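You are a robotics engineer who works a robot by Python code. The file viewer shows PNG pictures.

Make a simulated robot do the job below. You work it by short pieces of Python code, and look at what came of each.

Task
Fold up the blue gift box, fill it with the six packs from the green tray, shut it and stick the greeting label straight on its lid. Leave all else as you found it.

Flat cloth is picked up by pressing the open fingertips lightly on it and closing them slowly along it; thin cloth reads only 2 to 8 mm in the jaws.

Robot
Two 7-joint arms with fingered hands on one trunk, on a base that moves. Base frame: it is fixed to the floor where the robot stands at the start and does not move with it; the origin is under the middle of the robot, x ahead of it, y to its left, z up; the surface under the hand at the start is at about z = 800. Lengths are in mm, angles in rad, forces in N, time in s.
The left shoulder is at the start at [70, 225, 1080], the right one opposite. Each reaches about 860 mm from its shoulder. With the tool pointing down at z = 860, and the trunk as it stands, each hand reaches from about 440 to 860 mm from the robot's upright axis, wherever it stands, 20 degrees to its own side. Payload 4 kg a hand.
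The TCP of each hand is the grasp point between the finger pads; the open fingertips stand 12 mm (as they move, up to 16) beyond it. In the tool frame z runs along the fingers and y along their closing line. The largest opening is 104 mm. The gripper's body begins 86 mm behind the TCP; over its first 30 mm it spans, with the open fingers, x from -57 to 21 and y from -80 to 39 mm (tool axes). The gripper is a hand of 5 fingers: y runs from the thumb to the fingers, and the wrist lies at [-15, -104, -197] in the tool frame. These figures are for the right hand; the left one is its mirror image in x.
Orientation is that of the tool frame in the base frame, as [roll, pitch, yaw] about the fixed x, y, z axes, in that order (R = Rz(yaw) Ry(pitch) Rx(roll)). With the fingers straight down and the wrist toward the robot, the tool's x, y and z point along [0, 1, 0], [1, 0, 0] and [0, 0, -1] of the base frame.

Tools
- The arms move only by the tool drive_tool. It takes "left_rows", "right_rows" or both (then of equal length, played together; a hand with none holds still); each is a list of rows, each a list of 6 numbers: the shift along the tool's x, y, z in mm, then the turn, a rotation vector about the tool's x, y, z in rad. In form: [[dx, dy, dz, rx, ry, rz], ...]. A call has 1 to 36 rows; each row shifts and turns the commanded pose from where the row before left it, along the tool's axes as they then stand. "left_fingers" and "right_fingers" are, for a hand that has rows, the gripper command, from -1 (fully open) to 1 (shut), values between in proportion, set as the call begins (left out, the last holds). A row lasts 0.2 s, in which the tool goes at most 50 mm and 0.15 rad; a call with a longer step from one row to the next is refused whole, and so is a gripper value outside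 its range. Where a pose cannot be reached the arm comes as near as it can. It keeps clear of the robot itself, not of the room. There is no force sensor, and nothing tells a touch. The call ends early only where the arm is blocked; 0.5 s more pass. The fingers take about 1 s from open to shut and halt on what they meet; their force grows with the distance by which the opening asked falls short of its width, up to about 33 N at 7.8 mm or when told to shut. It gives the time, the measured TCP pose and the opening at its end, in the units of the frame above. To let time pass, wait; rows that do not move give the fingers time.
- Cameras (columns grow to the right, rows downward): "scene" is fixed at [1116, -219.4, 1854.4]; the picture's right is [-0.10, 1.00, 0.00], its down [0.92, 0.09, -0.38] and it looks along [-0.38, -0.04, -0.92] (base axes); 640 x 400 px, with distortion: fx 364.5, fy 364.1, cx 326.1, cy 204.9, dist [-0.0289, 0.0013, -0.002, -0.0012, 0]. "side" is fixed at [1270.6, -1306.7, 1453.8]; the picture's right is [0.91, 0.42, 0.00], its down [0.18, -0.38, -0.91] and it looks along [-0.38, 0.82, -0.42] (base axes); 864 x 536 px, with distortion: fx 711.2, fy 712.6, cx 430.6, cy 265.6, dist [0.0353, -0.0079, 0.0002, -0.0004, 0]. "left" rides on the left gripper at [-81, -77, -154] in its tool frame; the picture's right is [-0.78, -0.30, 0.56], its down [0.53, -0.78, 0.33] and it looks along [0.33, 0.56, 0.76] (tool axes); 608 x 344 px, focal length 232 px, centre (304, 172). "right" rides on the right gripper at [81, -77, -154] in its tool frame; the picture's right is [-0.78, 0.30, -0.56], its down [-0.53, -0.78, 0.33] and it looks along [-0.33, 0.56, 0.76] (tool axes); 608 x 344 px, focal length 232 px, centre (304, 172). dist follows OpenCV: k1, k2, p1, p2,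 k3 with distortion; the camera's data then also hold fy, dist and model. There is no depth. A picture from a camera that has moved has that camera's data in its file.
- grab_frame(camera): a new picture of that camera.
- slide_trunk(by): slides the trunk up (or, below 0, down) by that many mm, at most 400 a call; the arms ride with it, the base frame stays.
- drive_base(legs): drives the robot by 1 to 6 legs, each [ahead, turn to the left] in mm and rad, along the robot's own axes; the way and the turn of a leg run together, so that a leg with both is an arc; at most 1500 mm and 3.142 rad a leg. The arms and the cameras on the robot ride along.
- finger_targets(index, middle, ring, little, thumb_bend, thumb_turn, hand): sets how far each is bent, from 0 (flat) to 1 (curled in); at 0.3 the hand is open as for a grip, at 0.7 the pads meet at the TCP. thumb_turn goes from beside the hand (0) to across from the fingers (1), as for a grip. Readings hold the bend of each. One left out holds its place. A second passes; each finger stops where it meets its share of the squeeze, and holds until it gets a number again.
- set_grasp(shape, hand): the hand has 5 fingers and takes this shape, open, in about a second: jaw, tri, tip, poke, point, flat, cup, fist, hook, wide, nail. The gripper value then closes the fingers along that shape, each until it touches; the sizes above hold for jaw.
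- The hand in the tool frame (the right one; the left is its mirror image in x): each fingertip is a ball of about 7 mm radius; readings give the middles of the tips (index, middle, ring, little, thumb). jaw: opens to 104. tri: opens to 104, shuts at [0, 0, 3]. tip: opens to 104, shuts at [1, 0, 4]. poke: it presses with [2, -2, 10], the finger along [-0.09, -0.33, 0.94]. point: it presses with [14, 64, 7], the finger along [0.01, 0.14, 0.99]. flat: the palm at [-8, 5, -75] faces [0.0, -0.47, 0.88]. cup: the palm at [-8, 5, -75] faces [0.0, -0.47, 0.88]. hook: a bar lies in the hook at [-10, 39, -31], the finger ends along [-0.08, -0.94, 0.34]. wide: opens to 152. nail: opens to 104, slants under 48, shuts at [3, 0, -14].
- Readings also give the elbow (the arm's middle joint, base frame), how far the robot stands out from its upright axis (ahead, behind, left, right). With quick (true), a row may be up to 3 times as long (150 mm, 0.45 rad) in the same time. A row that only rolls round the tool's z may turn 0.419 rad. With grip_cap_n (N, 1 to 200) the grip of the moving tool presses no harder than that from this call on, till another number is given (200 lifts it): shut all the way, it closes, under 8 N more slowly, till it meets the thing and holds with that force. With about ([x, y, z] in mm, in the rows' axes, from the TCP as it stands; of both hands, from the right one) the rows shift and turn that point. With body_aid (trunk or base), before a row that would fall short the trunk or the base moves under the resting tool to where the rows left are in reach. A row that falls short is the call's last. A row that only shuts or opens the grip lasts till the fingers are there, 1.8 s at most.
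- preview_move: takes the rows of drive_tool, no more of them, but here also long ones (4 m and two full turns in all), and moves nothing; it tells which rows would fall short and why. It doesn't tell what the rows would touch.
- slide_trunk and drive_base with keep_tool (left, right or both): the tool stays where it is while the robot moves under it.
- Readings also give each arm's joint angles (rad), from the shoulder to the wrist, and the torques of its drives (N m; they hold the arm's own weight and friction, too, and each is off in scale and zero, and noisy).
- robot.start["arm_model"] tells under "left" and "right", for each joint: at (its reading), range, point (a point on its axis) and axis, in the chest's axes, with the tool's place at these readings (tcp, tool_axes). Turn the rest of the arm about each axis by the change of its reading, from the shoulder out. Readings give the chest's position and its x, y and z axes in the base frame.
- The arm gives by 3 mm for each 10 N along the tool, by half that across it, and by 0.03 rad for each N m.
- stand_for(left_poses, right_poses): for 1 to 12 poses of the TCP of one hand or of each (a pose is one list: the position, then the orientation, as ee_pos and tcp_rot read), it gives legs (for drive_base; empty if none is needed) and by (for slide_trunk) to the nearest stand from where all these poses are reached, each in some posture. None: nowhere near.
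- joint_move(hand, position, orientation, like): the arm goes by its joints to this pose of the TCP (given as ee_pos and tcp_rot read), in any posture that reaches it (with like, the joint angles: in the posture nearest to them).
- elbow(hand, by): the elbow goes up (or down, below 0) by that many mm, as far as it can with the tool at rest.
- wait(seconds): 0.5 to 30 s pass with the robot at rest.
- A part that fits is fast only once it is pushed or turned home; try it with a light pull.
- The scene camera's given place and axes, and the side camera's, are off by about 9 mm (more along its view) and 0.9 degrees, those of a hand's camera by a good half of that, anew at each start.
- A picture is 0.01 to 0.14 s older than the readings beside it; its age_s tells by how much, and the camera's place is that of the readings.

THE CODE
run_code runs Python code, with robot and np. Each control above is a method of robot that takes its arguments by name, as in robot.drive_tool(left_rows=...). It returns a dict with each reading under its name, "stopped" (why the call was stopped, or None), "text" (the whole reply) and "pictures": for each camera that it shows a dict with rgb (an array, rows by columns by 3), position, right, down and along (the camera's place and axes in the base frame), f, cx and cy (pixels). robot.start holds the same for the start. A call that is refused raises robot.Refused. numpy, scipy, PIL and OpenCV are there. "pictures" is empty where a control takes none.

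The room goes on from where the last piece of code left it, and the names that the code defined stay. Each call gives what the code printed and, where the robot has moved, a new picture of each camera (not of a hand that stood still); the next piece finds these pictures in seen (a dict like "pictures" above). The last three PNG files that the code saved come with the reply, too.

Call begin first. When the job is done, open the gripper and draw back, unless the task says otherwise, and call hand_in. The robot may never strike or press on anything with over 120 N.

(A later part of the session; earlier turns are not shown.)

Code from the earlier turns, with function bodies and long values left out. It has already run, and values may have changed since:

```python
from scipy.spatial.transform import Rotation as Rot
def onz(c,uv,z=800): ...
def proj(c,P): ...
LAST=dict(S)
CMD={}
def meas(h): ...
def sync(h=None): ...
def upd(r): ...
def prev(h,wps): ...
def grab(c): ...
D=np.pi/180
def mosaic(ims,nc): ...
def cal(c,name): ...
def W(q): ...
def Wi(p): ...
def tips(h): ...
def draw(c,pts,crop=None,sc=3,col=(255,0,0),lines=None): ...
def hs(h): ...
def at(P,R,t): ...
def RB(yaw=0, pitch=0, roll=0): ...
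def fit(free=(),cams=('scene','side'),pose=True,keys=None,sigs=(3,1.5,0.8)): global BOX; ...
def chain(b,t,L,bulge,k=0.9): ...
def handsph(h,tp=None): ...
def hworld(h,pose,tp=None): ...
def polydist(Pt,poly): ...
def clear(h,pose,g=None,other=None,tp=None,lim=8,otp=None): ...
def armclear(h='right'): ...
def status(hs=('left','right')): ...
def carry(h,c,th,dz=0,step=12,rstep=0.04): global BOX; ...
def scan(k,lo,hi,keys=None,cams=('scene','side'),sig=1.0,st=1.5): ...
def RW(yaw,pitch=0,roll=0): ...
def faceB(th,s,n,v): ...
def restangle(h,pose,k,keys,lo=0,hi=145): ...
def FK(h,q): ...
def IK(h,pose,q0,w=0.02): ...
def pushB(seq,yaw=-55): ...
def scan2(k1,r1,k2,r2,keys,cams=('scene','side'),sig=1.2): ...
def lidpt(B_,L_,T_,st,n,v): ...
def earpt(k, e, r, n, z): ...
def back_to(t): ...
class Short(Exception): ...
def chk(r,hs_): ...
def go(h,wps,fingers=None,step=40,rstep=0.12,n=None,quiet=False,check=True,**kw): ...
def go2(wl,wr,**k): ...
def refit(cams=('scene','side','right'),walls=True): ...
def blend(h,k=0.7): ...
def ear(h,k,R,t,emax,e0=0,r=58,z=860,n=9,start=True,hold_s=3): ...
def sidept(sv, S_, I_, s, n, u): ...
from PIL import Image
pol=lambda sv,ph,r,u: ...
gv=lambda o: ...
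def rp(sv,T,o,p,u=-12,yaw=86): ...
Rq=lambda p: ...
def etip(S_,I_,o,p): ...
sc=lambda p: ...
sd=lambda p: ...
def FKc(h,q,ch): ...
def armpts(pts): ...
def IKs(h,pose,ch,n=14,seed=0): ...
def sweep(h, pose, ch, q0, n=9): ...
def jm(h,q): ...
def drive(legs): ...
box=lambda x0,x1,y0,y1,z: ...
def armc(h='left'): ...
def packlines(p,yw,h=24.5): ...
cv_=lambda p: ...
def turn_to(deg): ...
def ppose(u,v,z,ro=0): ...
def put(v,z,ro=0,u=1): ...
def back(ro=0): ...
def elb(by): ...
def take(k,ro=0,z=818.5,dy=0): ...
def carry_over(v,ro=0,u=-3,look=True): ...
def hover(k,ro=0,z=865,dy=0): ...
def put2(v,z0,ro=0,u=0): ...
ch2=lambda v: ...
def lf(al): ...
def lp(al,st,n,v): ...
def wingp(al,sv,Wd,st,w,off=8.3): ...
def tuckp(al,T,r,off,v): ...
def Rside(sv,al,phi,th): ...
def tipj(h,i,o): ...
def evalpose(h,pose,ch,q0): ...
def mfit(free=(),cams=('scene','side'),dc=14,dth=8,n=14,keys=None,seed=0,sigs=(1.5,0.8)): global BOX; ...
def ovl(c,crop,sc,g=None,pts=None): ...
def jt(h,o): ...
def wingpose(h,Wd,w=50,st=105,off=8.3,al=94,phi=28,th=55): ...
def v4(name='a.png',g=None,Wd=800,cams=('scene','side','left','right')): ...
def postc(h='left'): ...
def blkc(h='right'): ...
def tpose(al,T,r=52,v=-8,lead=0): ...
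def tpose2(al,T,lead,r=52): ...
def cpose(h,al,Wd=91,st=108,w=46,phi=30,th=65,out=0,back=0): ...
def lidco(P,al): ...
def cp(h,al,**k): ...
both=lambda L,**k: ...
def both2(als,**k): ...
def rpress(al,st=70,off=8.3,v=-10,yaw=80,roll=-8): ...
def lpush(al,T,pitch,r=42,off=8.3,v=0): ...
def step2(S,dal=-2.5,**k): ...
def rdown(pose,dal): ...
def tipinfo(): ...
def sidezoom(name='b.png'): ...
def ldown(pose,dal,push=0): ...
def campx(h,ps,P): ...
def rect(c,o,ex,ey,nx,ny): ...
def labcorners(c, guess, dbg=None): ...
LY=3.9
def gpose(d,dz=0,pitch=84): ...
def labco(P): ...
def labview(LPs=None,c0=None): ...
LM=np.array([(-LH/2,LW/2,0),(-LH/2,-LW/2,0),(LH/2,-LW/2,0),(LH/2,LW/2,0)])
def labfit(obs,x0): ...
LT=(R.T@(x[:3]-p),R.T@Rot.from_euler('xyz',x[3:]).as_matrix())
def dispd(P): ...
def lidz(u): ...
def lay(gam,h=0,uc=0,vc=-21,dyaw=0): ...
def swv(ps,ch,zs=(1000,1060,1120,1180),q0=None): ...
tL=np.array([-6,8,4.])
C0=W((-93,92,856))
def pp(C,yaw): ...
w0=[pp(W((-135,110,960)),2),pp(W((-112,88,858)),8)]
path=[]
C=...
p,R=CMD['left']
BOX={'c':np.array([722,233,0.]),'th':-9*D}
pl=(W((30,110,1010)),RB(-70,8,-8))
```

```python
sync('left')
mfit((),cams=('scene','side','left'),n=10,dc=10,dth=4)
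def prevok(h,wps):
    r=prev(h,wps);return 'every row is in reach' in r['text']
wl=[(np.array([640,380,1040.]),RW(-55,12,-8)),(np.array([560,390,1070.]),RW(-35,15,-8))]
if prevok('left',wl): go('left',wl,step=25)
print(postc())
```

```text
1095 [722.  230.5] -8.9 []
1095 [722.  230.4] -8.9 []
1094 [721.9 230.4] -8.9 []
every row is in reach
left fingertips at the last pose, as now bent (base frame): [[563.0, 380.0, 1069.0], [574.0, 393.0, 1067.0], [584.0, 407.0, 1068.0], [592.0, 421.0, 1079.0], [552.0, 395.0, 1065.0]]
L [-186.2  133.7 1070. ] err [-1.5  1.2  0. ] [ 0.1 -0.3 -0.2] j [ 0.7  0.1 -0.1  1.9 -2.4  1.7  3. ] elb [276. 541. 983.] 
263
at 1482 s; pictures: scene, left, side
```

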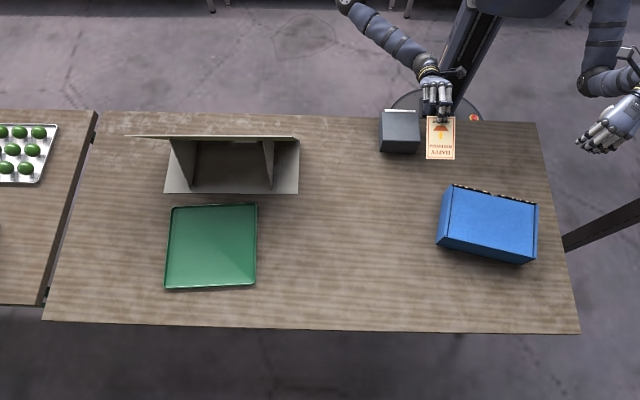

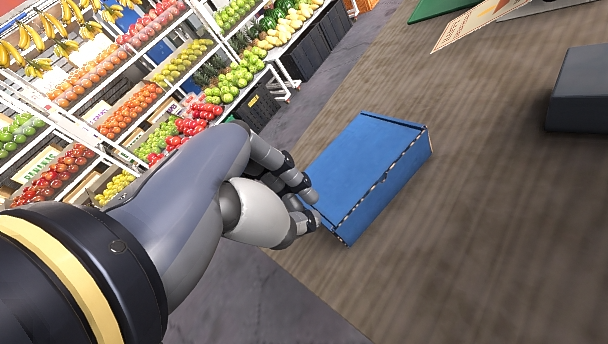

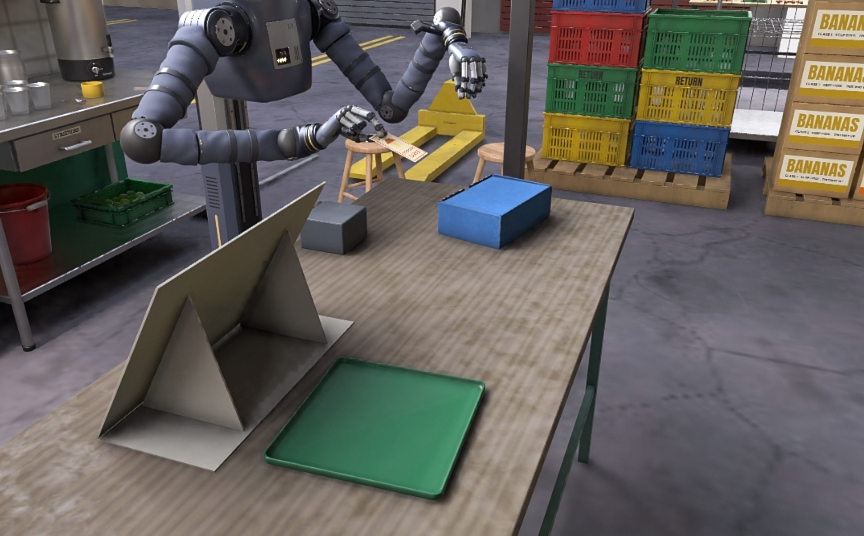

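```python
wl=[(np.array([560,440,1150.]),RW(-30,20,-8))]
if prevok('left',wl): go('left',wl,step=30)
q,e=IK('left',(np.array([570,440,1170.]),RW(-30,15,-8)),np.array([1.2,0.8,-0.9,2.1,0.7,-1.4,0.8]));print(q.round(2),e,FK('left',q)[2][3].round())
jm('left',q);print(postc())
```

```text
every row is in reach
left fingertips at the last pose, as now bent (base frame): [[564.0, 431.0, 1150.0], [574.0, 445.0, 1148.0], [582.0, 460.0, 1149.0], [589.0, 474.0, 1160.0], [552.0, 445.0, 1144.0]]
L [-193.3  183.5 1149.8] err [-0.9  1.6 -0.2] [-0.2  0.1 -0.1] j [ 0.8  0.1  0.1  2.  -2.4  1.9  3. ] elb [ 311.  541. 1016.] 
[ 1.2  0.8 -0.7  1.9  1.3 -1.3  0.3] 0.031960985366351904 [ 282.  731. 1149.]
L [-182.3  183.5 1170.4] err [0. 0. 0.] [0. 0. 0.] j [ 1.3  0.9 -0.9  1.8  1.4 -1.1  0.4] elb [ 264.  754. 1187.] 
179
at 1489 s; pictures: scene, left, side
```

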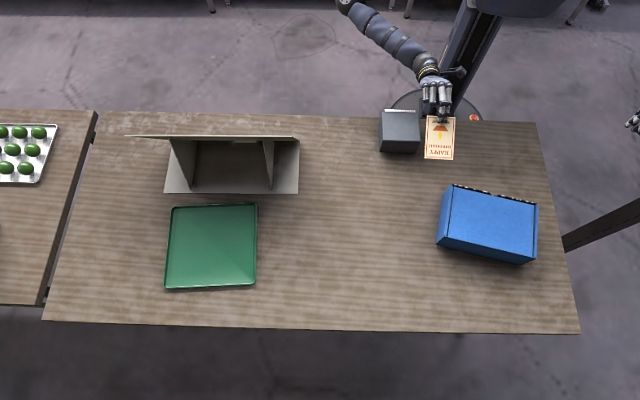

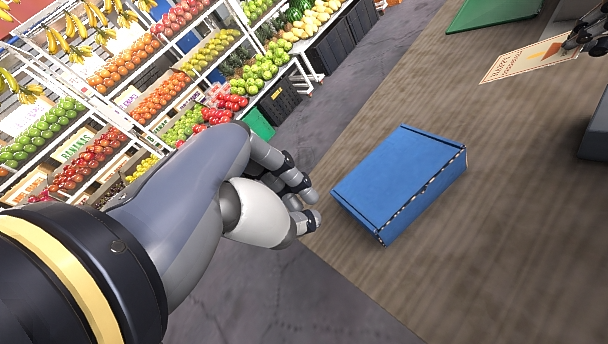

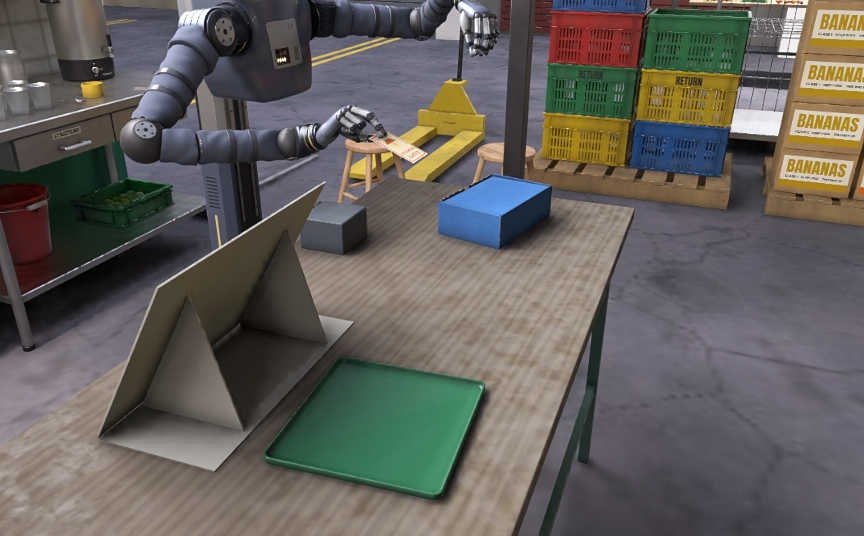

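```python
drive([[85,0]]);upd(robot.wait(seconds=1));sync()
ch=(*LAST['chest position'],LAST['robot x, y, heading'][2]/D)
swv(lay(19),ch,zs=(950,1000,1060,1120))
OL=34
def lhold(u,z,v=-21,yaw=-88,roll=14,o=OL):
    R=RB(yaw,0,roll);t=(tipj('left',0,o)+tipj('left',4,o))/2
    return at(W((u,v,z)),R,t)
for yaw,roll in ((-88,14),(-88,-14),(-83,-14),(-83,-20)):
    ps=lhold(48,893,yaw=yaw,roll=roll);q,t,e=evalpose('left',ps,ch,np.array(LAST['left_joint angles']))
    print(yaw,roll,Wi(ps[0]+jt('left',OL)@ps[1].T).round(1).tolist(),'wrist',Wi(ps[0]+ps[1]@np.array([15,-104,-197])).round(),t,q.round(1),clear('left',ps,tp=jt('left',OL),other=lay(19),lim=-9))
print(clear('right',lay(19),lim=15),clear('right',lay(16),lim=15))
```

```text
[72.9, 271.8, -0.003] None
(73.7, 271.6, 1225.3, -0.17188733853924698) wrist [458. 233. 879.]
   e0 [ 0.5  0.3 -1.3  1.5 -1.4 -1.3  1.8] elb[309. -30. 950.] disp 9
   e0 [ 0.8  0.3 -1.7  1.5 -1.1 -1.6  1.9] elb[ 369.  -39. 1000.] disp 35
   e0 [ 1.1  0.2 -2.1  1.5 -0.8 -1.8  2.1] elb[ 422.  -17. 1060.] disp 70
   e0 [ 1.3  0.1 -2.4  1.5 -0.4 -2.   2.4] elb[ 456.   37. 1120.] disp 108
-88 14 [[46.0, -45.1, 891.8], [62.5, -44.5, 895.9], [78.1, -44.0, 903.9], [89.0, -43.6, 922.1], [50.0, 3.1, 894.2]] wrist [  13.   82. 1092.] e3 brd 612 post 360 blk 371 tab 242 [ 1.3 -0.2 -0.9  0.2  1.5 -1.1 -1.6] {'hands palm-m2': 55}
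-88 -14 [[45.8, -45.1, 893.2], [62.3, -44.5, 889.1], [79.7, -43.9, 888.9], [97.9, -43.3, 899.8], [50.2, 3.1, 892.8]] wrist [ 110.   85. 1083.] e67 brd 625 post 357 blk 382 tab 249 [ 1.3 -0.2 -1.   0.1  1.6 -1.3 -1.4] {'hands i3-m3': 75}
-83 -14 [[47.9, -45.2, 893.2], [64.3, -43.2, 889.1], [81.6, -41.1, 888.9], [99.7, -38.8, 899.8], [48.1, 3.2, 892.8]] wrist [ 101.   90. 1083.] e60 brd 628 post 356 blk 383 tab 246 [ 1.3 -0.2 -0.9  0.1  1.5 -1.2 -1.3] {'hands t2-i3': 74}
-83 -20 [[48.0, -45.2, 893.6], [63.8, -43.2, 887.7], [81.0, -41.1, 885.7], [100.1, -38.8, 894.7], [48.0, 3.2, 892.4]] wrist [ 120.   93. 1075.] e74 brd 633 post 354 blk 386 tab 245 [ 1.3 -0.2 -1.   0.1  1.6 -1.3 -1.3] {'hands t3-i3': 76}
{} {}
at 1491 s; pictures: scene, right, left, side
```

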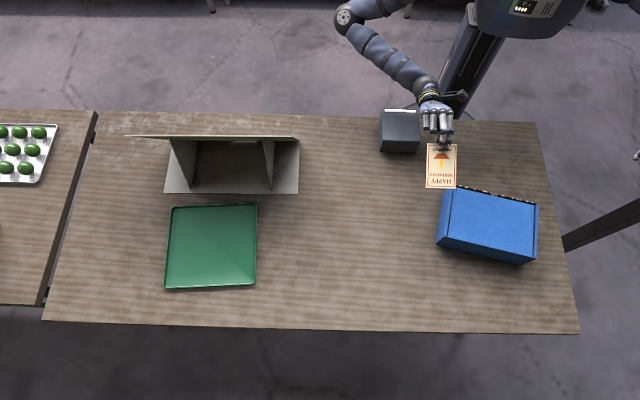

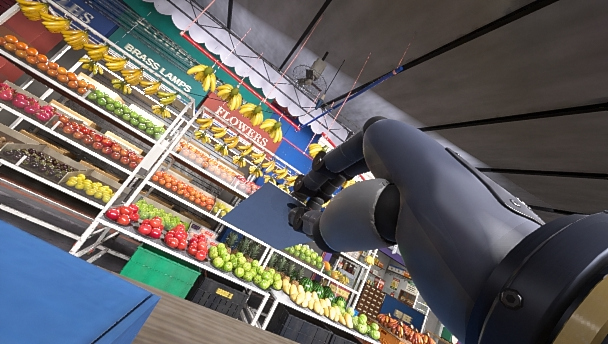

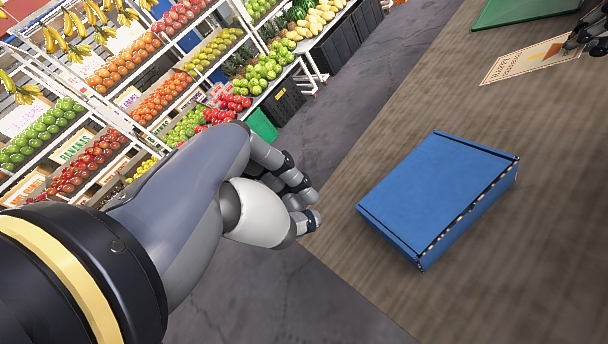

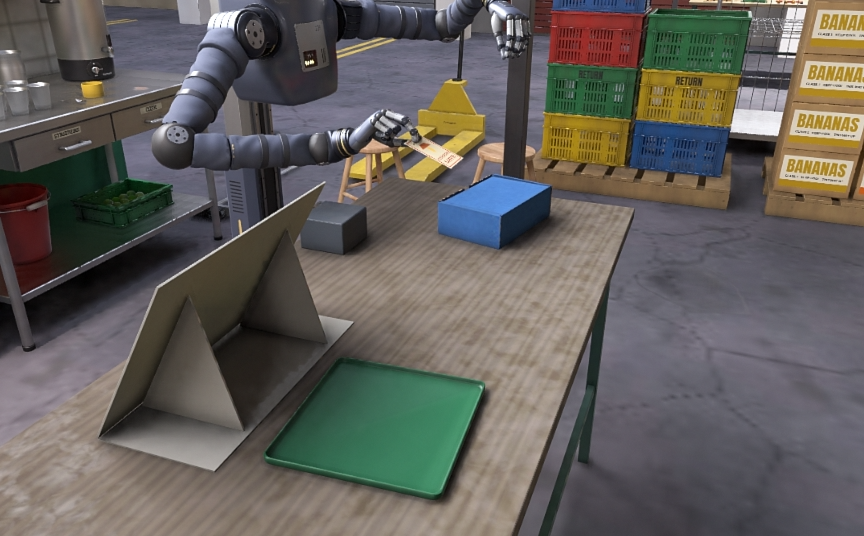

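```python
def lhold(u,z,v=-21,yaw=-83,roll=14,pitch=2.5,o=OL):
    R=RB(yaw,pitch,roll);t=(tipj('left',0,o)+tipj('left',4,o))/2
    return at(W((u,v,z)),R,t)
for hd in (-12,-20,-28):
    ch2=(73.7,271.6,1225.3,hd)
    swv(lay(19),ch2,zs=(950,1000,1060))
    for z in (893,960):
        ps=lhold(48,z);q,t,e=evalpose('left',ps,ch2,np.array([1.1,0.5,-0.9,1.2,1.4,-1.1,-0.6]));print('  L',t,q.round(1),e)
print(Wi(lhold(48,893)[0]+jt('left',OL)@lhold(48,893)[1].T).round(1).tolist())
```

```text
(73.7, 271.6, 1225.3, -12) wrist [458. 233. 879.]
   e0 [ 0.6  0.1 -1.3  1.3 -1.4 -1.2  1.9] elb[273.  -6. 950.] disp 24
   e0 [ 0.8  0.1 -1.7  1.3 -1.1 -1.4  2. ] elb[ 330.  -23. 1000.] disp 40
   e0 [ 1.1  0.  -2.1  1.3 -0.7 -1.7  2.1] elb[ 378.   -6. 1060.] disp 74
  L e0 brd 616 post 263 blk 382 tab 227 [ 1.1  0.3 -1.   0.9  1.4 -1.  -1.1] [ 487.  499. 1085.]
  L e0 brd 622 post 253 blk 417 tab 254 [ 1.2  0.3 -1.   1.   1.4 -1.1 -1. ] [ 498.  508. 1112.]
(73.7, 271.6, 1225.3, -20) wrist [458. 233. 879.]
   e0 [ 0.6 -0.1 -1.3  1.1 -1.6 -1.1  2. ] elb[244.  19. 950.] disp 43
   e0 [ 0.8 -0.1 -1.7  1.1 -1.1 -1.3  2. ] elb[ 301.   -6. 1000.] disp 46
   e0 [ 1.1 -0.2 -2.1  1.1 -0.7 -1.6  2.2] elb[ 347.    6. 1060.] disp 79
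  L e0 brd 616 post 239 blk 384 tab 220 [ 1.   0.5 -0.9  1.1  1.4 -1.  -1. ] [ 506.  521. 1078.]
  L e0 brd 622 post 232 blk 419 tab 246 [ 1.1  0.6 -0.9  1.2  1.4 -1.1 -0.9] [ 516.  527. 1104.]
(73.7, 271.6, 1225.3, -28) wrist [458. 233. 879.]
   e0 [ 0.5 -0.3 -1.2  1.  -1.8 -0.9  2.1] elb[212.  57. 950.] disp 73
   e0 [ 0.8 -0.2 -1.7  1.  -1.2 -1.2  2.1] elb[ 270.   17. 1000.] disp 58
   e0 [ 1.  -0.3 -2.2  1.  -0.7 -1.5  2.2] elb[ 316.   25. 1060.] disp 87
  L e0 brd 616 post 221 blk 384 tab 223 [ 0.9  0.8 -0.9  1.3  1.4 -1.  -0.9] [ 521.  538. 1081.]
  L e0 brd 622 post 216 blk 420 tab 248 [ 1.   0.8 -0.8  1.4  1.4 -1.1 -0.8] [ 531.  542. 1106.]
[[48.2, -45.2, 892.8], [64.5, -43.0, 896.9], [79.9, -40.8, 904.9], [90.6, -38.6, 923.1], [47.8, 3.2, 893.2]]
at 1491 s; pictures: none, as the robot has not moved
```

```python
drive([[0,-18*D]]);upd(robot.wait(seconds=1));sync()
hov=lay(19,h=70)
pl=lhold(55,985,v=75,yaw=-80,roll=10)
print(clear('left',pl,other=hov,tp=jt('left',OL),lim=20))
print(campx('left',pl,W(np.array([[0,-21,882.],[-80,-117,882],[80,-117,882],[-80,117,882],[80,117,882]]))))
ok1=prevok('right',[hov,lay(19)]);wl=[(W((-20,170,1100)),RB(-55,10,0)),pl];ok2=prevok('left',wl+[lhold(48,930),lhold(48,890)])
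if ok1 and ok2:
    go('right',[hov],step=20,rstep=0.06)
    go('left',wl,step=30,fingers=gv(OL))
    def dispc():
        _,_,pts,_=FK('right',np.array(LAST['right_joint angles']));P,r=armpts(pts);return round(float((dispd(P)-r).min()))
    print('disp',dispc(),'post',postc())
```

```text
[72.6, 274.5, -0.31] None
{'hands i1-i3': 86}
(array([[389., 134., 274.],
       [424.,  36., 277.],
       [323., 114., 367.],
       [558., 226., 162.],
       [364., 272., 251.]]), array([ 682.,  377., 1123.]))
every row is in reach
right fingertips at the last pose, as now bent (base frame): [[684.0, 224.0, 921.0], [681.0, 209.0, 922.0], [612.0, 202.0, 934.0], [605.0, 191.0, 935.0], [679.0, 217.0, 911.0]]
every row is in reach
left fingertips at the last pose, as now bent (base frame): [[764.0, 193.0, 890.0], [780.0, 192.0, 894.0], [796.0, 192.0, 901.0], [806.0, 190.0, 917.0], [770.0, 211.0, 891.0]]
R [-41.3 -20.7 988.3] err [ 0.4 -1.5  0.8] [-0.1  0.1 -0.1] j [ 0.5 -0.  -1.2  1.4 -1.5 -1.   1.7] elb [241.  12. 947.] board 405
L [ 58.6  74.2 988.2] err [ 1.4 -1.3 -0.8] [-0.1  0.1 -0.1] j [ 1.2  0.7 -1.   1.1  1.6 -1.2 -1. ] elb [ 511.  571. 1135.] 
disp 54 post 188
at 1501 s; pictures: scene, right, left, side
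```

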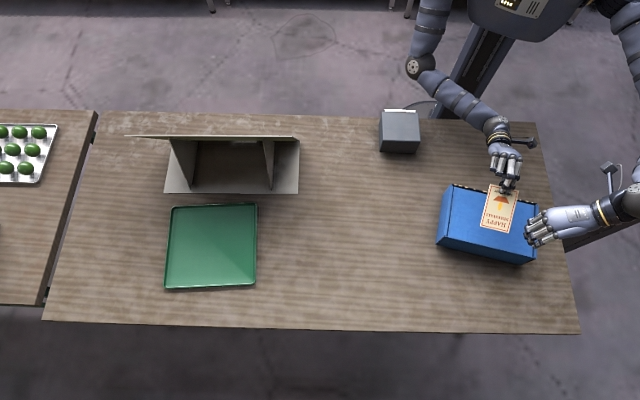

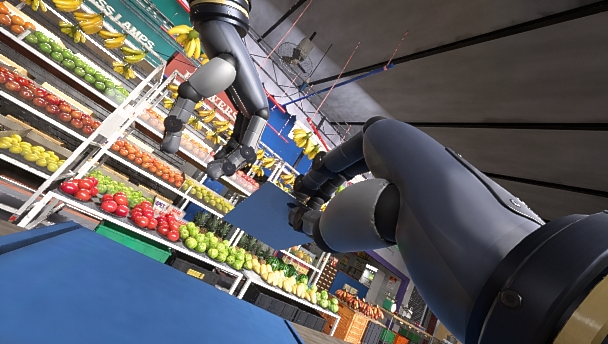

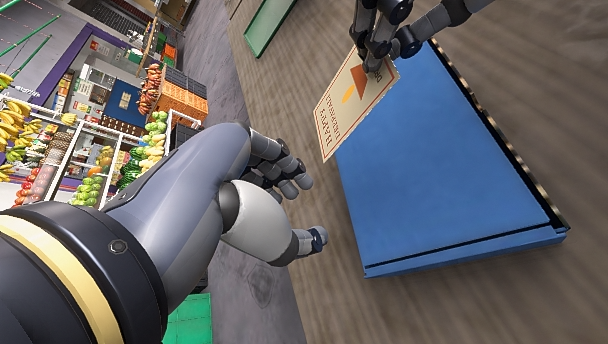

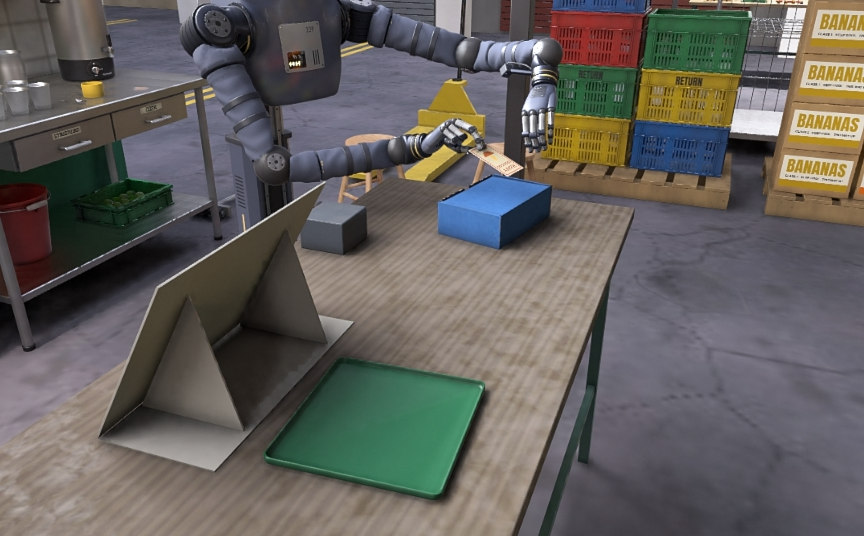

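```python
upd(robot.elbow(hand='right',by=70));print(LAST['right_elbow'],dispc());sync('right')
go('right',[lay(19,h=18)],step=10);print(dispc())
cl=cal(grab('left'),'left');cr=cal(grab('right'),'right');sc_=cal(grab('scene'),'scene')
def labw():
    p,R=meas('right');return (LM@LT[1].T+LT[0])@R.T+p
LIDP=lambda:W(np.array([(-78,117,lidz(-78)),(-78,-117,lidz(-78)),(82,-117,lidz(82)),(82,117,lidz(82)),(-78,117,lidz(-78))]))
l4=labw();l5=np.vstack([l4,l4[:1]])
Image.fromarray(draw(cl,None,(300,0,600,300),4,lines=[l5,LIDP()])).save('a.png')
Image.fromarray(draw(cr,None,(150,130,390,300),5,lines=[l5,LIDP()])).save('b.png')
u=proj(sc_,W((0,0,882)))[0].astype(int)
Image.fromarray(draw(sc_,None,(u[0]-70,u[1]-55,u[0]+70,u[1]+55),8,lines=[l5,LIDP()])).save('c.png')
```

```text
[312.9, -32.5, 1014.5] 67
R [-42.2 -19.8 936.3] err [-0.5 -0.7  0.8] [-0.1  0.1 -0.2] j [ 0.8 -0.  -1.7  1.2 -1.1 -1.3  1.9] elb [307. -15. 999.] board 361
47
at 1504 s; pictures: scene, right, side, a.png, b.png, c.png
```

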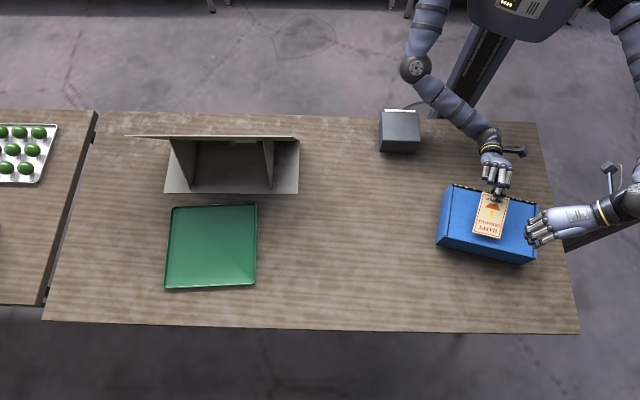

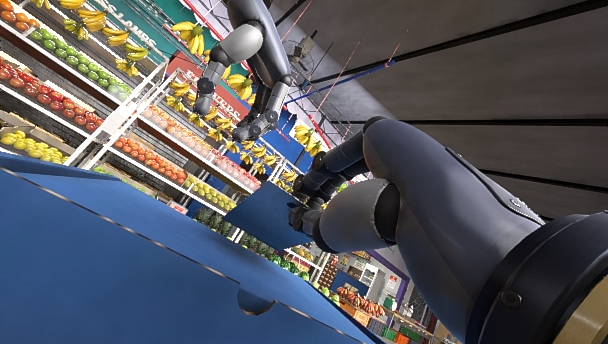

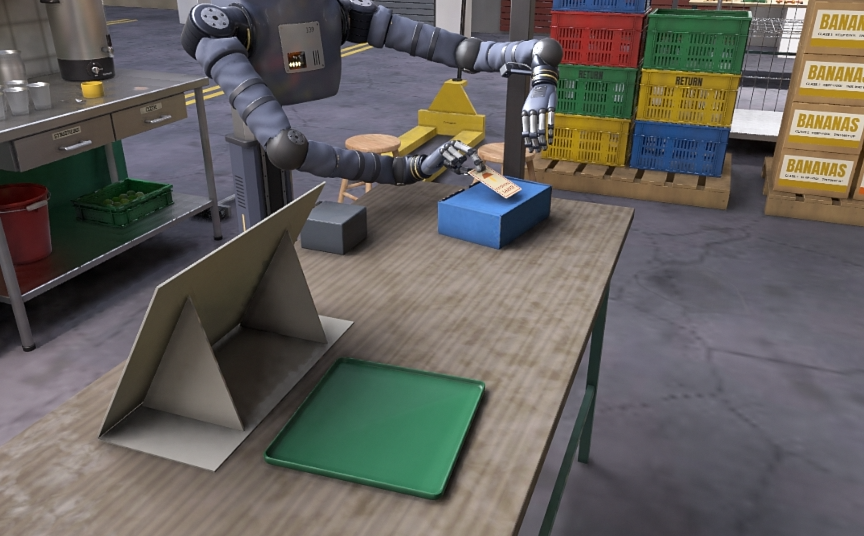

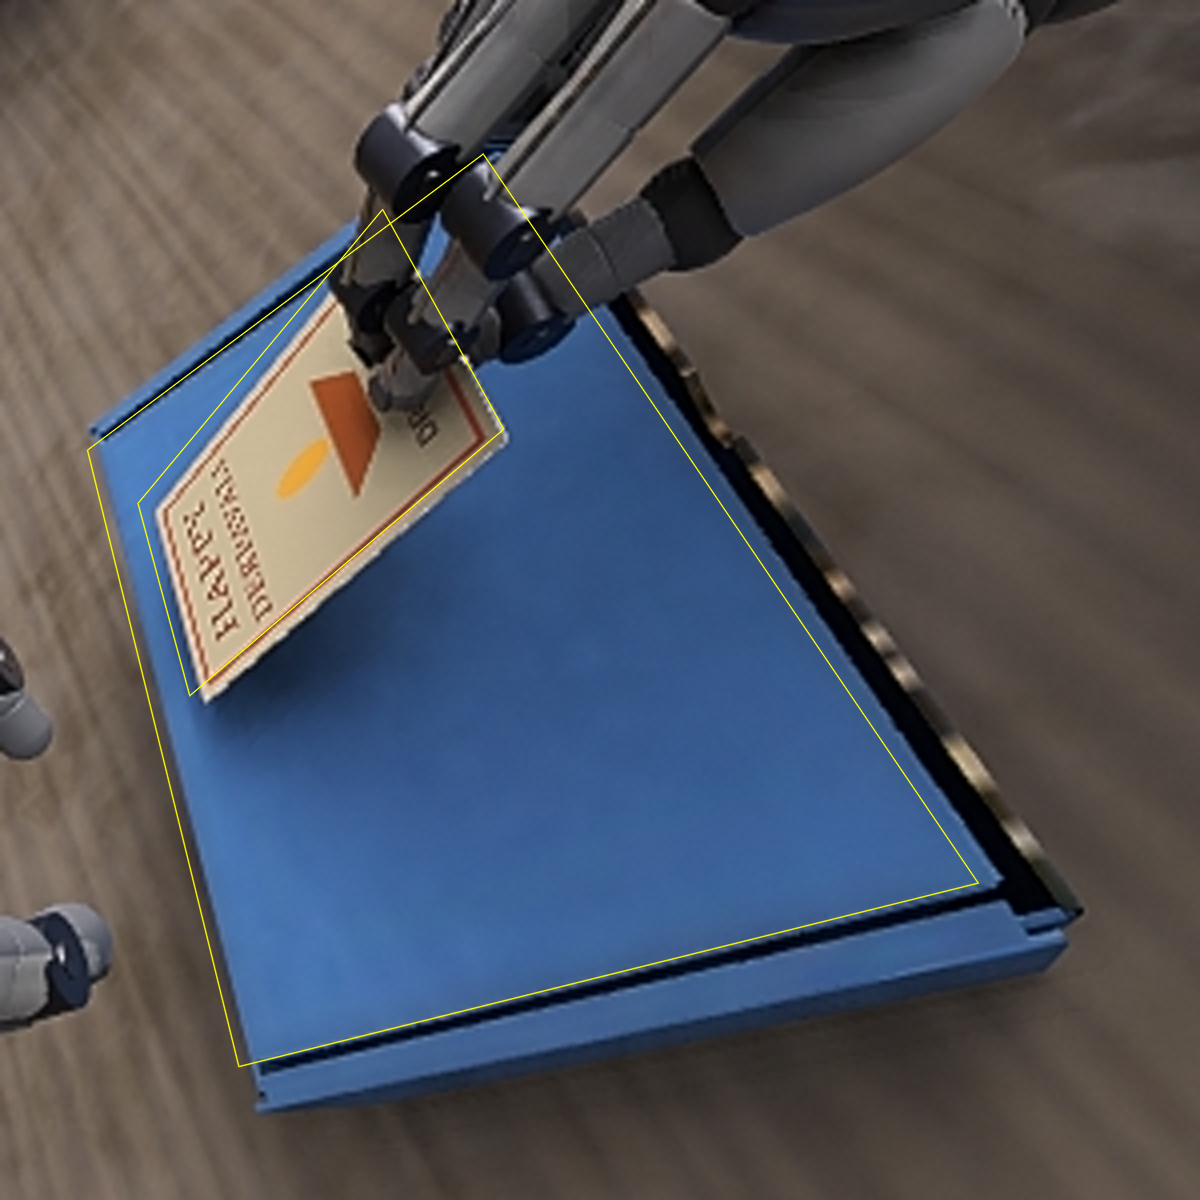

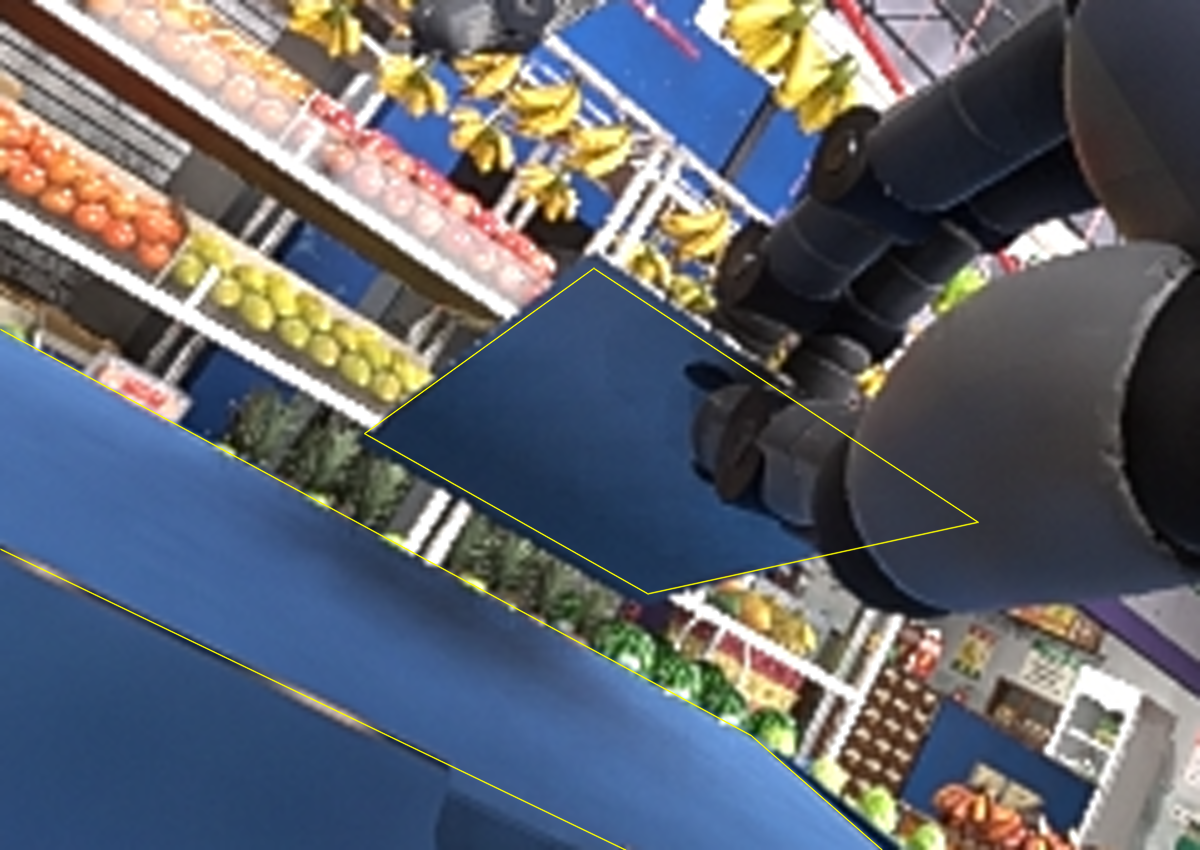

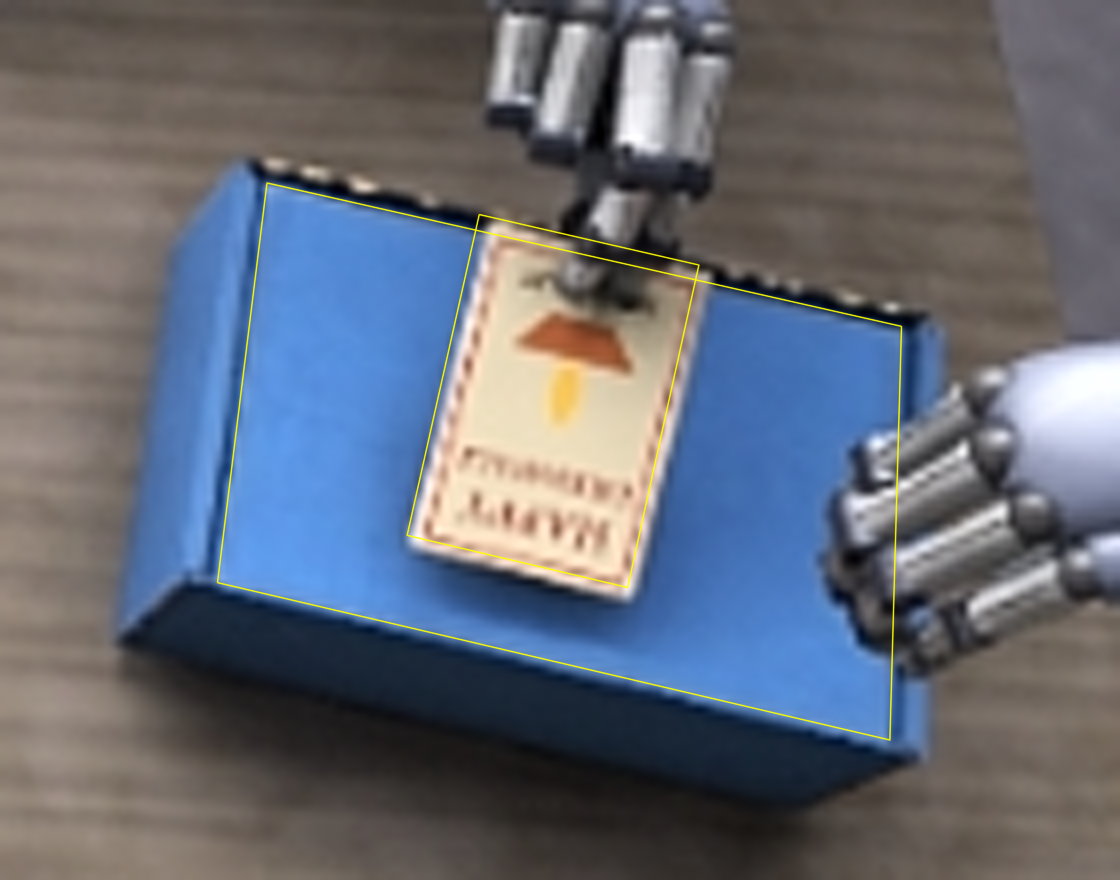

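```python
lidL=np.array([(1001,880),(254,1064),(97,446)])/4+(300,0)-0.375
labL=np.array([(508,440),(207,703),(155,511)])/4+(300,0)-0.375
o=np.array([u[0]-70,u[1]-55])
lidS=np.array([(903,324),(890,741),(216,584),(262,183)])/8+o-0.44
labS=np.array([(712,272),(487,220),(412,549),(633,603)])/8+o-0.44
labS=labcorners(sc_,labS)
zl4=l4[:,2]
for nm,c,lid,zs,lab,iz in (('left',cl,lidL,[lidz(-78),lidz(82),lidz(82)],labL,[0,3,2]),('scene',sc_,lidS,[lidz(-78),lidz(82),lidz(82),lidz(-78)],labS,[0,1,2,3])):
    A=np.array([Wi(onz(c,[q],z)[0]) for q,z in zip(lid,zs)]);Bq=np.array([Wi(onz(c,[q],zl4[i])[0]) for q,i in zip(lab,iz)])
    print(nm,'lid',A[:,:2].round(1).tolist(),'label',Bq[:,:2].round(1).tolist())
labR=np.array([(592,260),(368,432),(645,596)])/5+(150,130)-0.4
x,e=labfit([(cl,[0,3,2],labL),(cr,[0,3,2],labR),(sc_,[0,1,2,3],labS)],np.r_[l4.mean(0),0,19*D,BOX['th']])
print(Wi(x[:3]).round(1),(x[3:]/D).round(1),BOX['th']/D,e)
print(Wi(Rot.from_euler('xyz',x[3:]).apply(LM)+x[:3]).round(1).tolist(),Wi(l4).round(1).tolist())
```

```text
left lid [[-81.1, 117.5], [77.0, 117.5], [77.1, -115.1]] label [[-51.0, 19.6], [51.5, 21.3], [50.7, -52.6]]
scene lid [[-78.9, 117.8], [82.5, 117.3], [82.8, -117.2], [-77.4, -118.5]] label [[-44.9, 21.1], [-50.0, -56.2], [60.0, -59.3], [61.1, 17.9]]
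[  1.5 -20.1 919.6] [ 0.7 20.1 -9.4] -8.914330502948035 2.77150433666543
[[-51.5, 18.5, 939.6], [-52.5, -57.8, 938.7], [54.6, -58.7, 899.6], [55.6, 17.6, 900.5]] [[-51.2, 16.5, 939.2], [-51.4, -59.8, 939.4], [56.3, -60.2, 902.1], [56.6, 16.1, 901.9]]
at 1504 s; pictures: none, as the robot has not moved
```

```python
LAY=lay(19,h=0.5,vc=-22.5,dyaw=0.4)
go('right',[lay(19,h=8,vc=-22.5,dyaw=0.4),LAY],step=3);print(dispc())
go('left',[lhold(49,950,v=-10),lhold(49,906)],step=15)
print(Wi(tips('left')).round(1).tolist(),Wi(tips('right')).round(1).tolist())
def lview():
    cl=cal(grab('left'),'left');cr=cal(grab('right'),'right');sc_=cal(grab('scene'),'scene');sd=cal(grab('side'),'side')
    T5=W(np.array([(-57,17,882),(-57,-59,882),(57,-59,884),(57,17,884),(-57,17,882)]))
    a=draw(cl,None,(280,70,608,344),2.4,lines=[T5]);b=draw(cr,None,(120,70,448,344),2.4)
    u=proj(sc_,W((0,0,882)))[0].astype(int);c=draw(sc_,None,(u[0]-66,u[1]-55,u[0]+66,u[1]+55),6,lines=[T5])
    u=proj(sd,W((0,0,900)))[0].astype(int);d=draw(sd,None,(u[0]-66,u[1]-55,u[0]+66,u[1]+55),6)
    f=lambda o:np.pad(o[:660,:792],((0,max(0,660-o.shape[0])),(0,max(0,792-o.shape[1])),(0,0)))
    Image.fromarray(mosaic([f(a),f(b),f(c),f(d)],2)).save('a.png')
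lview()
```

```text
R [-42.3 -20.5 918.1] err [-0.6  0.9  0.1] [-0.1  0.1 -0.1] j [ 0.8 -0.  -1.7  1.2 -1.2 -1.3  2. ] elb [300. -12. 993.] board 365
40
L [ 52.  -21.3 910.4] err [ 0.9 -0.7  0.3] [0.1 0.1 0.1] j [ 1.1  0.5 -1.1  1.1  1.5 -1.  -1. ] elb [ 510.  525. 1097.] 
[[50.2, -45.6, 906.0], [66.7, -43.0, 909.7], [82.6, -42.6, 918.5], [93.2, -42.2, 933.2], [49.3, 2.8, 906.3]] [[-37.5, -12.4, 921.4], [-37.7, -28.0, 921.9], [-105.1, -46.1, 934.0], [-110.3, -59.0, 936.1], [-41.5, -21.4, 911.4]]
at 1508 s; pictures: scene, right, left, side, a.png
```

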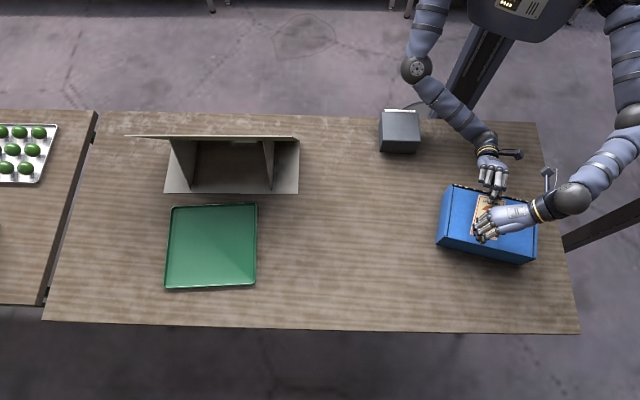

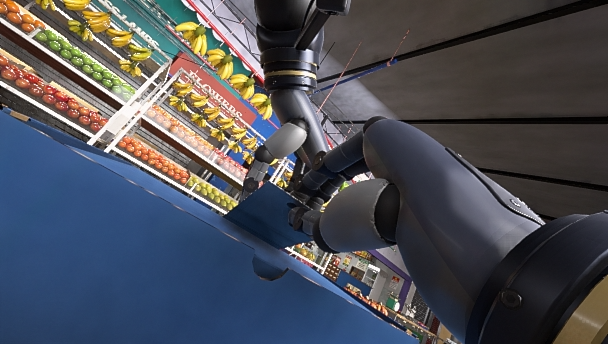

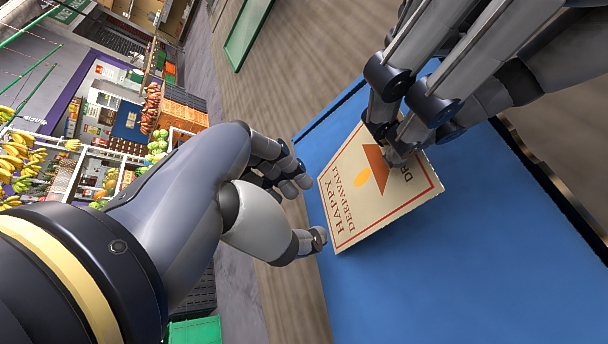

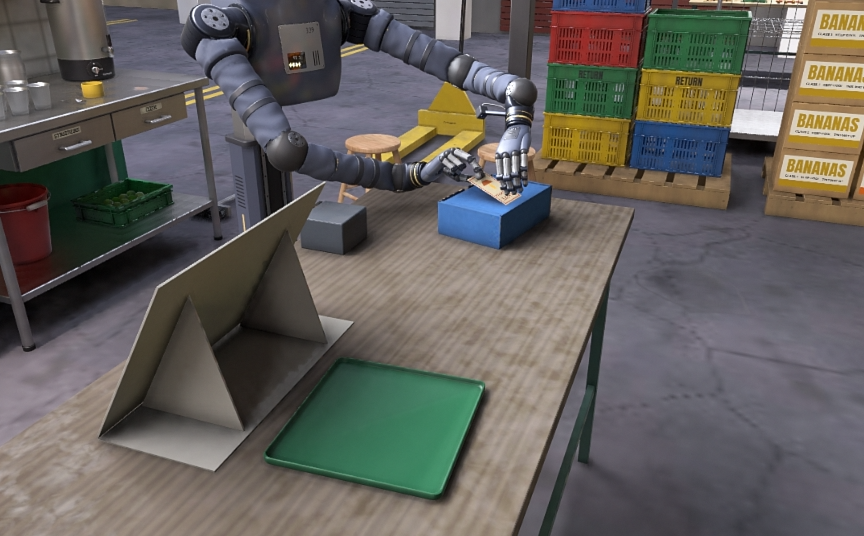

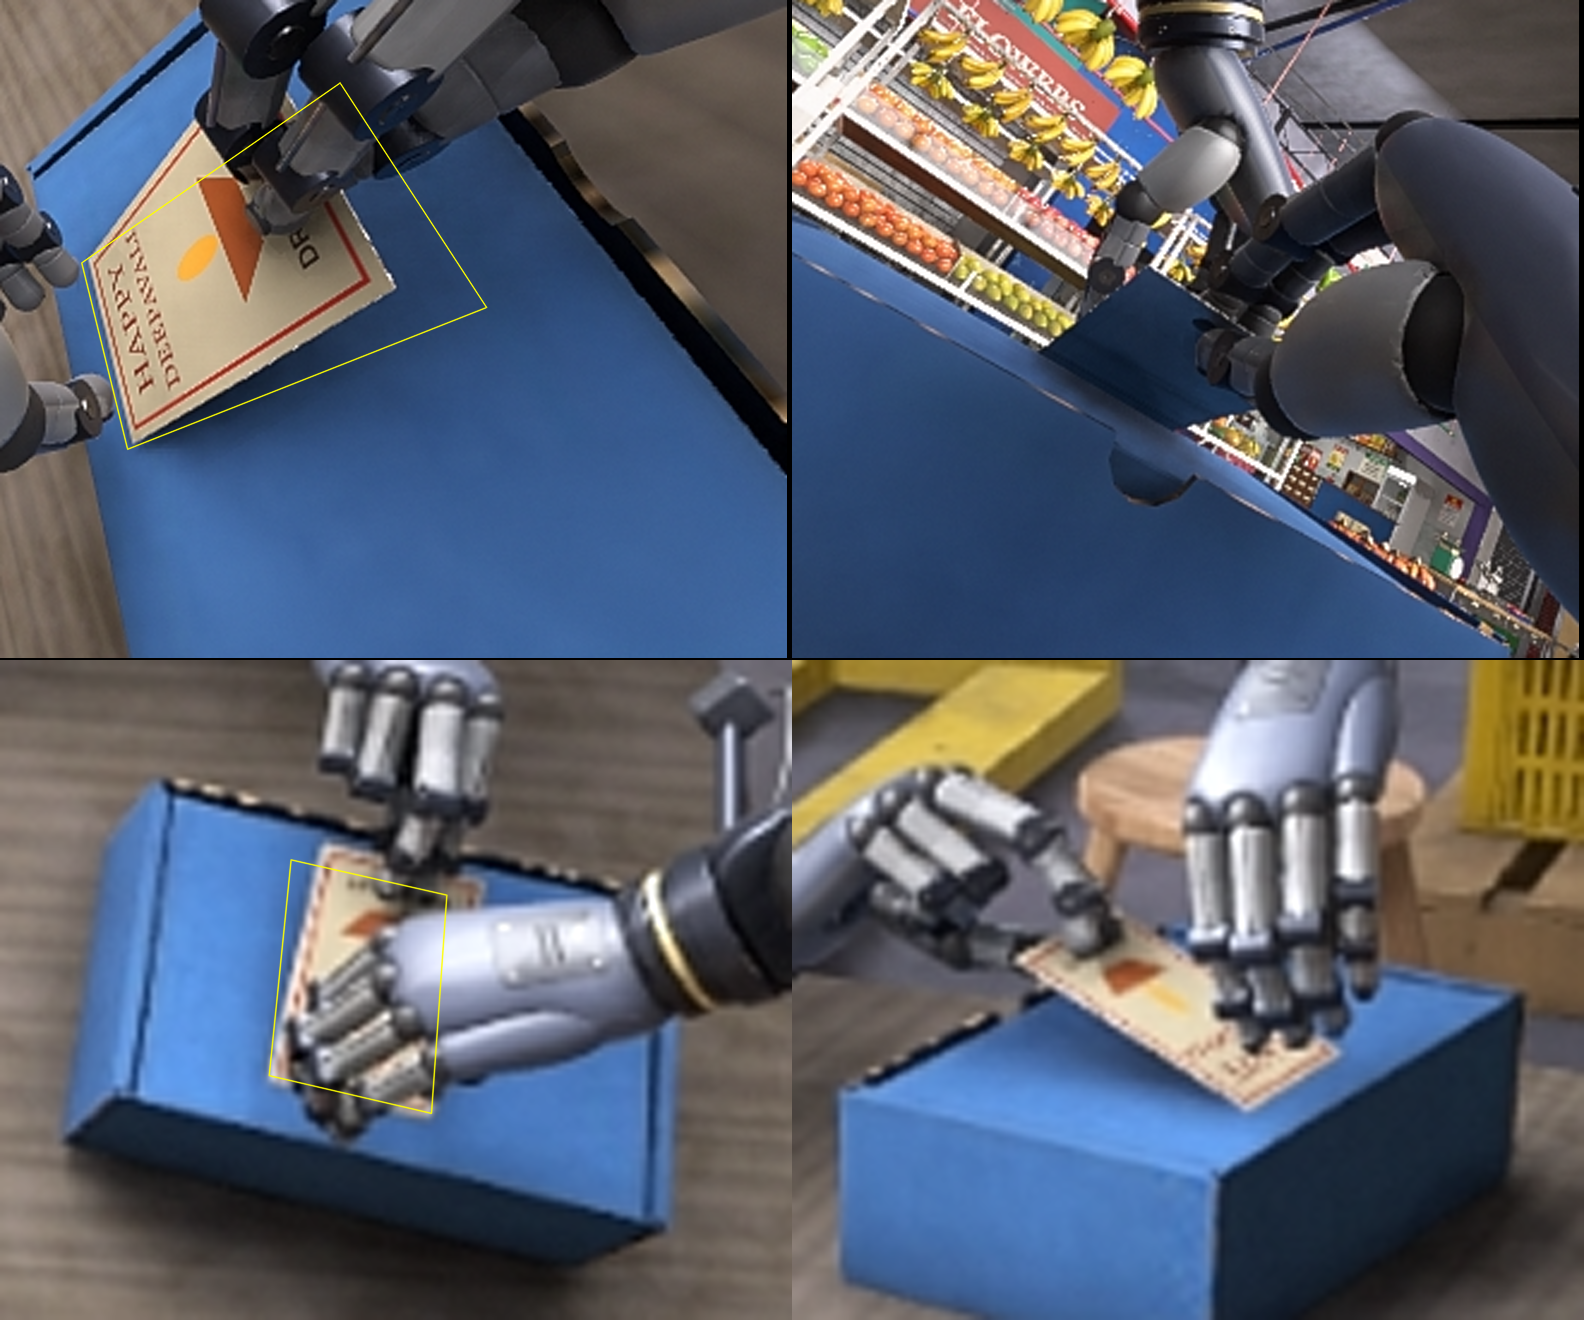

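```python
go('left',[lhold(44,903),lhold(44,896)],step=3)
for z in (894,892):
    go('left',[lhold(44,z)],step=2)
print(Wi(tips('left')).round(1).tolist());status(['right'])
lview()
```

```text
L [ 45.1 -22.  901.1] err [-0.9 -1.5  1. ] [0.1 0.1 0.1] j [ 1.1  0.5 -1.1  1.1  1.5 -1.  -1. ] elb [ 510.  526. 1094.] 
L [ 45.7 -22.  900.3] err [-0.3 -1.5  2.2] [0.1 0.1 0.1] j [ 1.1  0.5 -1.1  1.1  1.5 -1.  -1. ] elb [ 506.  524. 1095.] 
L [ 46.9 -21.1 900. ] err [ 0.9 -0.6  3.9] [ 0.2 -0.1  0.1] j [ 1.1  0.5 -1.1  1.1  1.5 -1.  -1. ] elb [ 506.  525. 1094.] 
[[45.1, -45.4, 895.5], [61.6, -42.8, 899.3], [77.5, -42.5, 908.2], [88.0, -42.1, 922.9], [46.0, 3.8, 896.4]]
R [-42.5 -20.8 918.2] err [-0.8  0.6  0.2] [-0.2  0.  -0.1] j [ 0.8 -0.  -1.7  1.2 -1.2 -1.3  2. ] elb [300. -11. 996.] board 367
at 1511 s; pictures: scene, left, side, a.png
```

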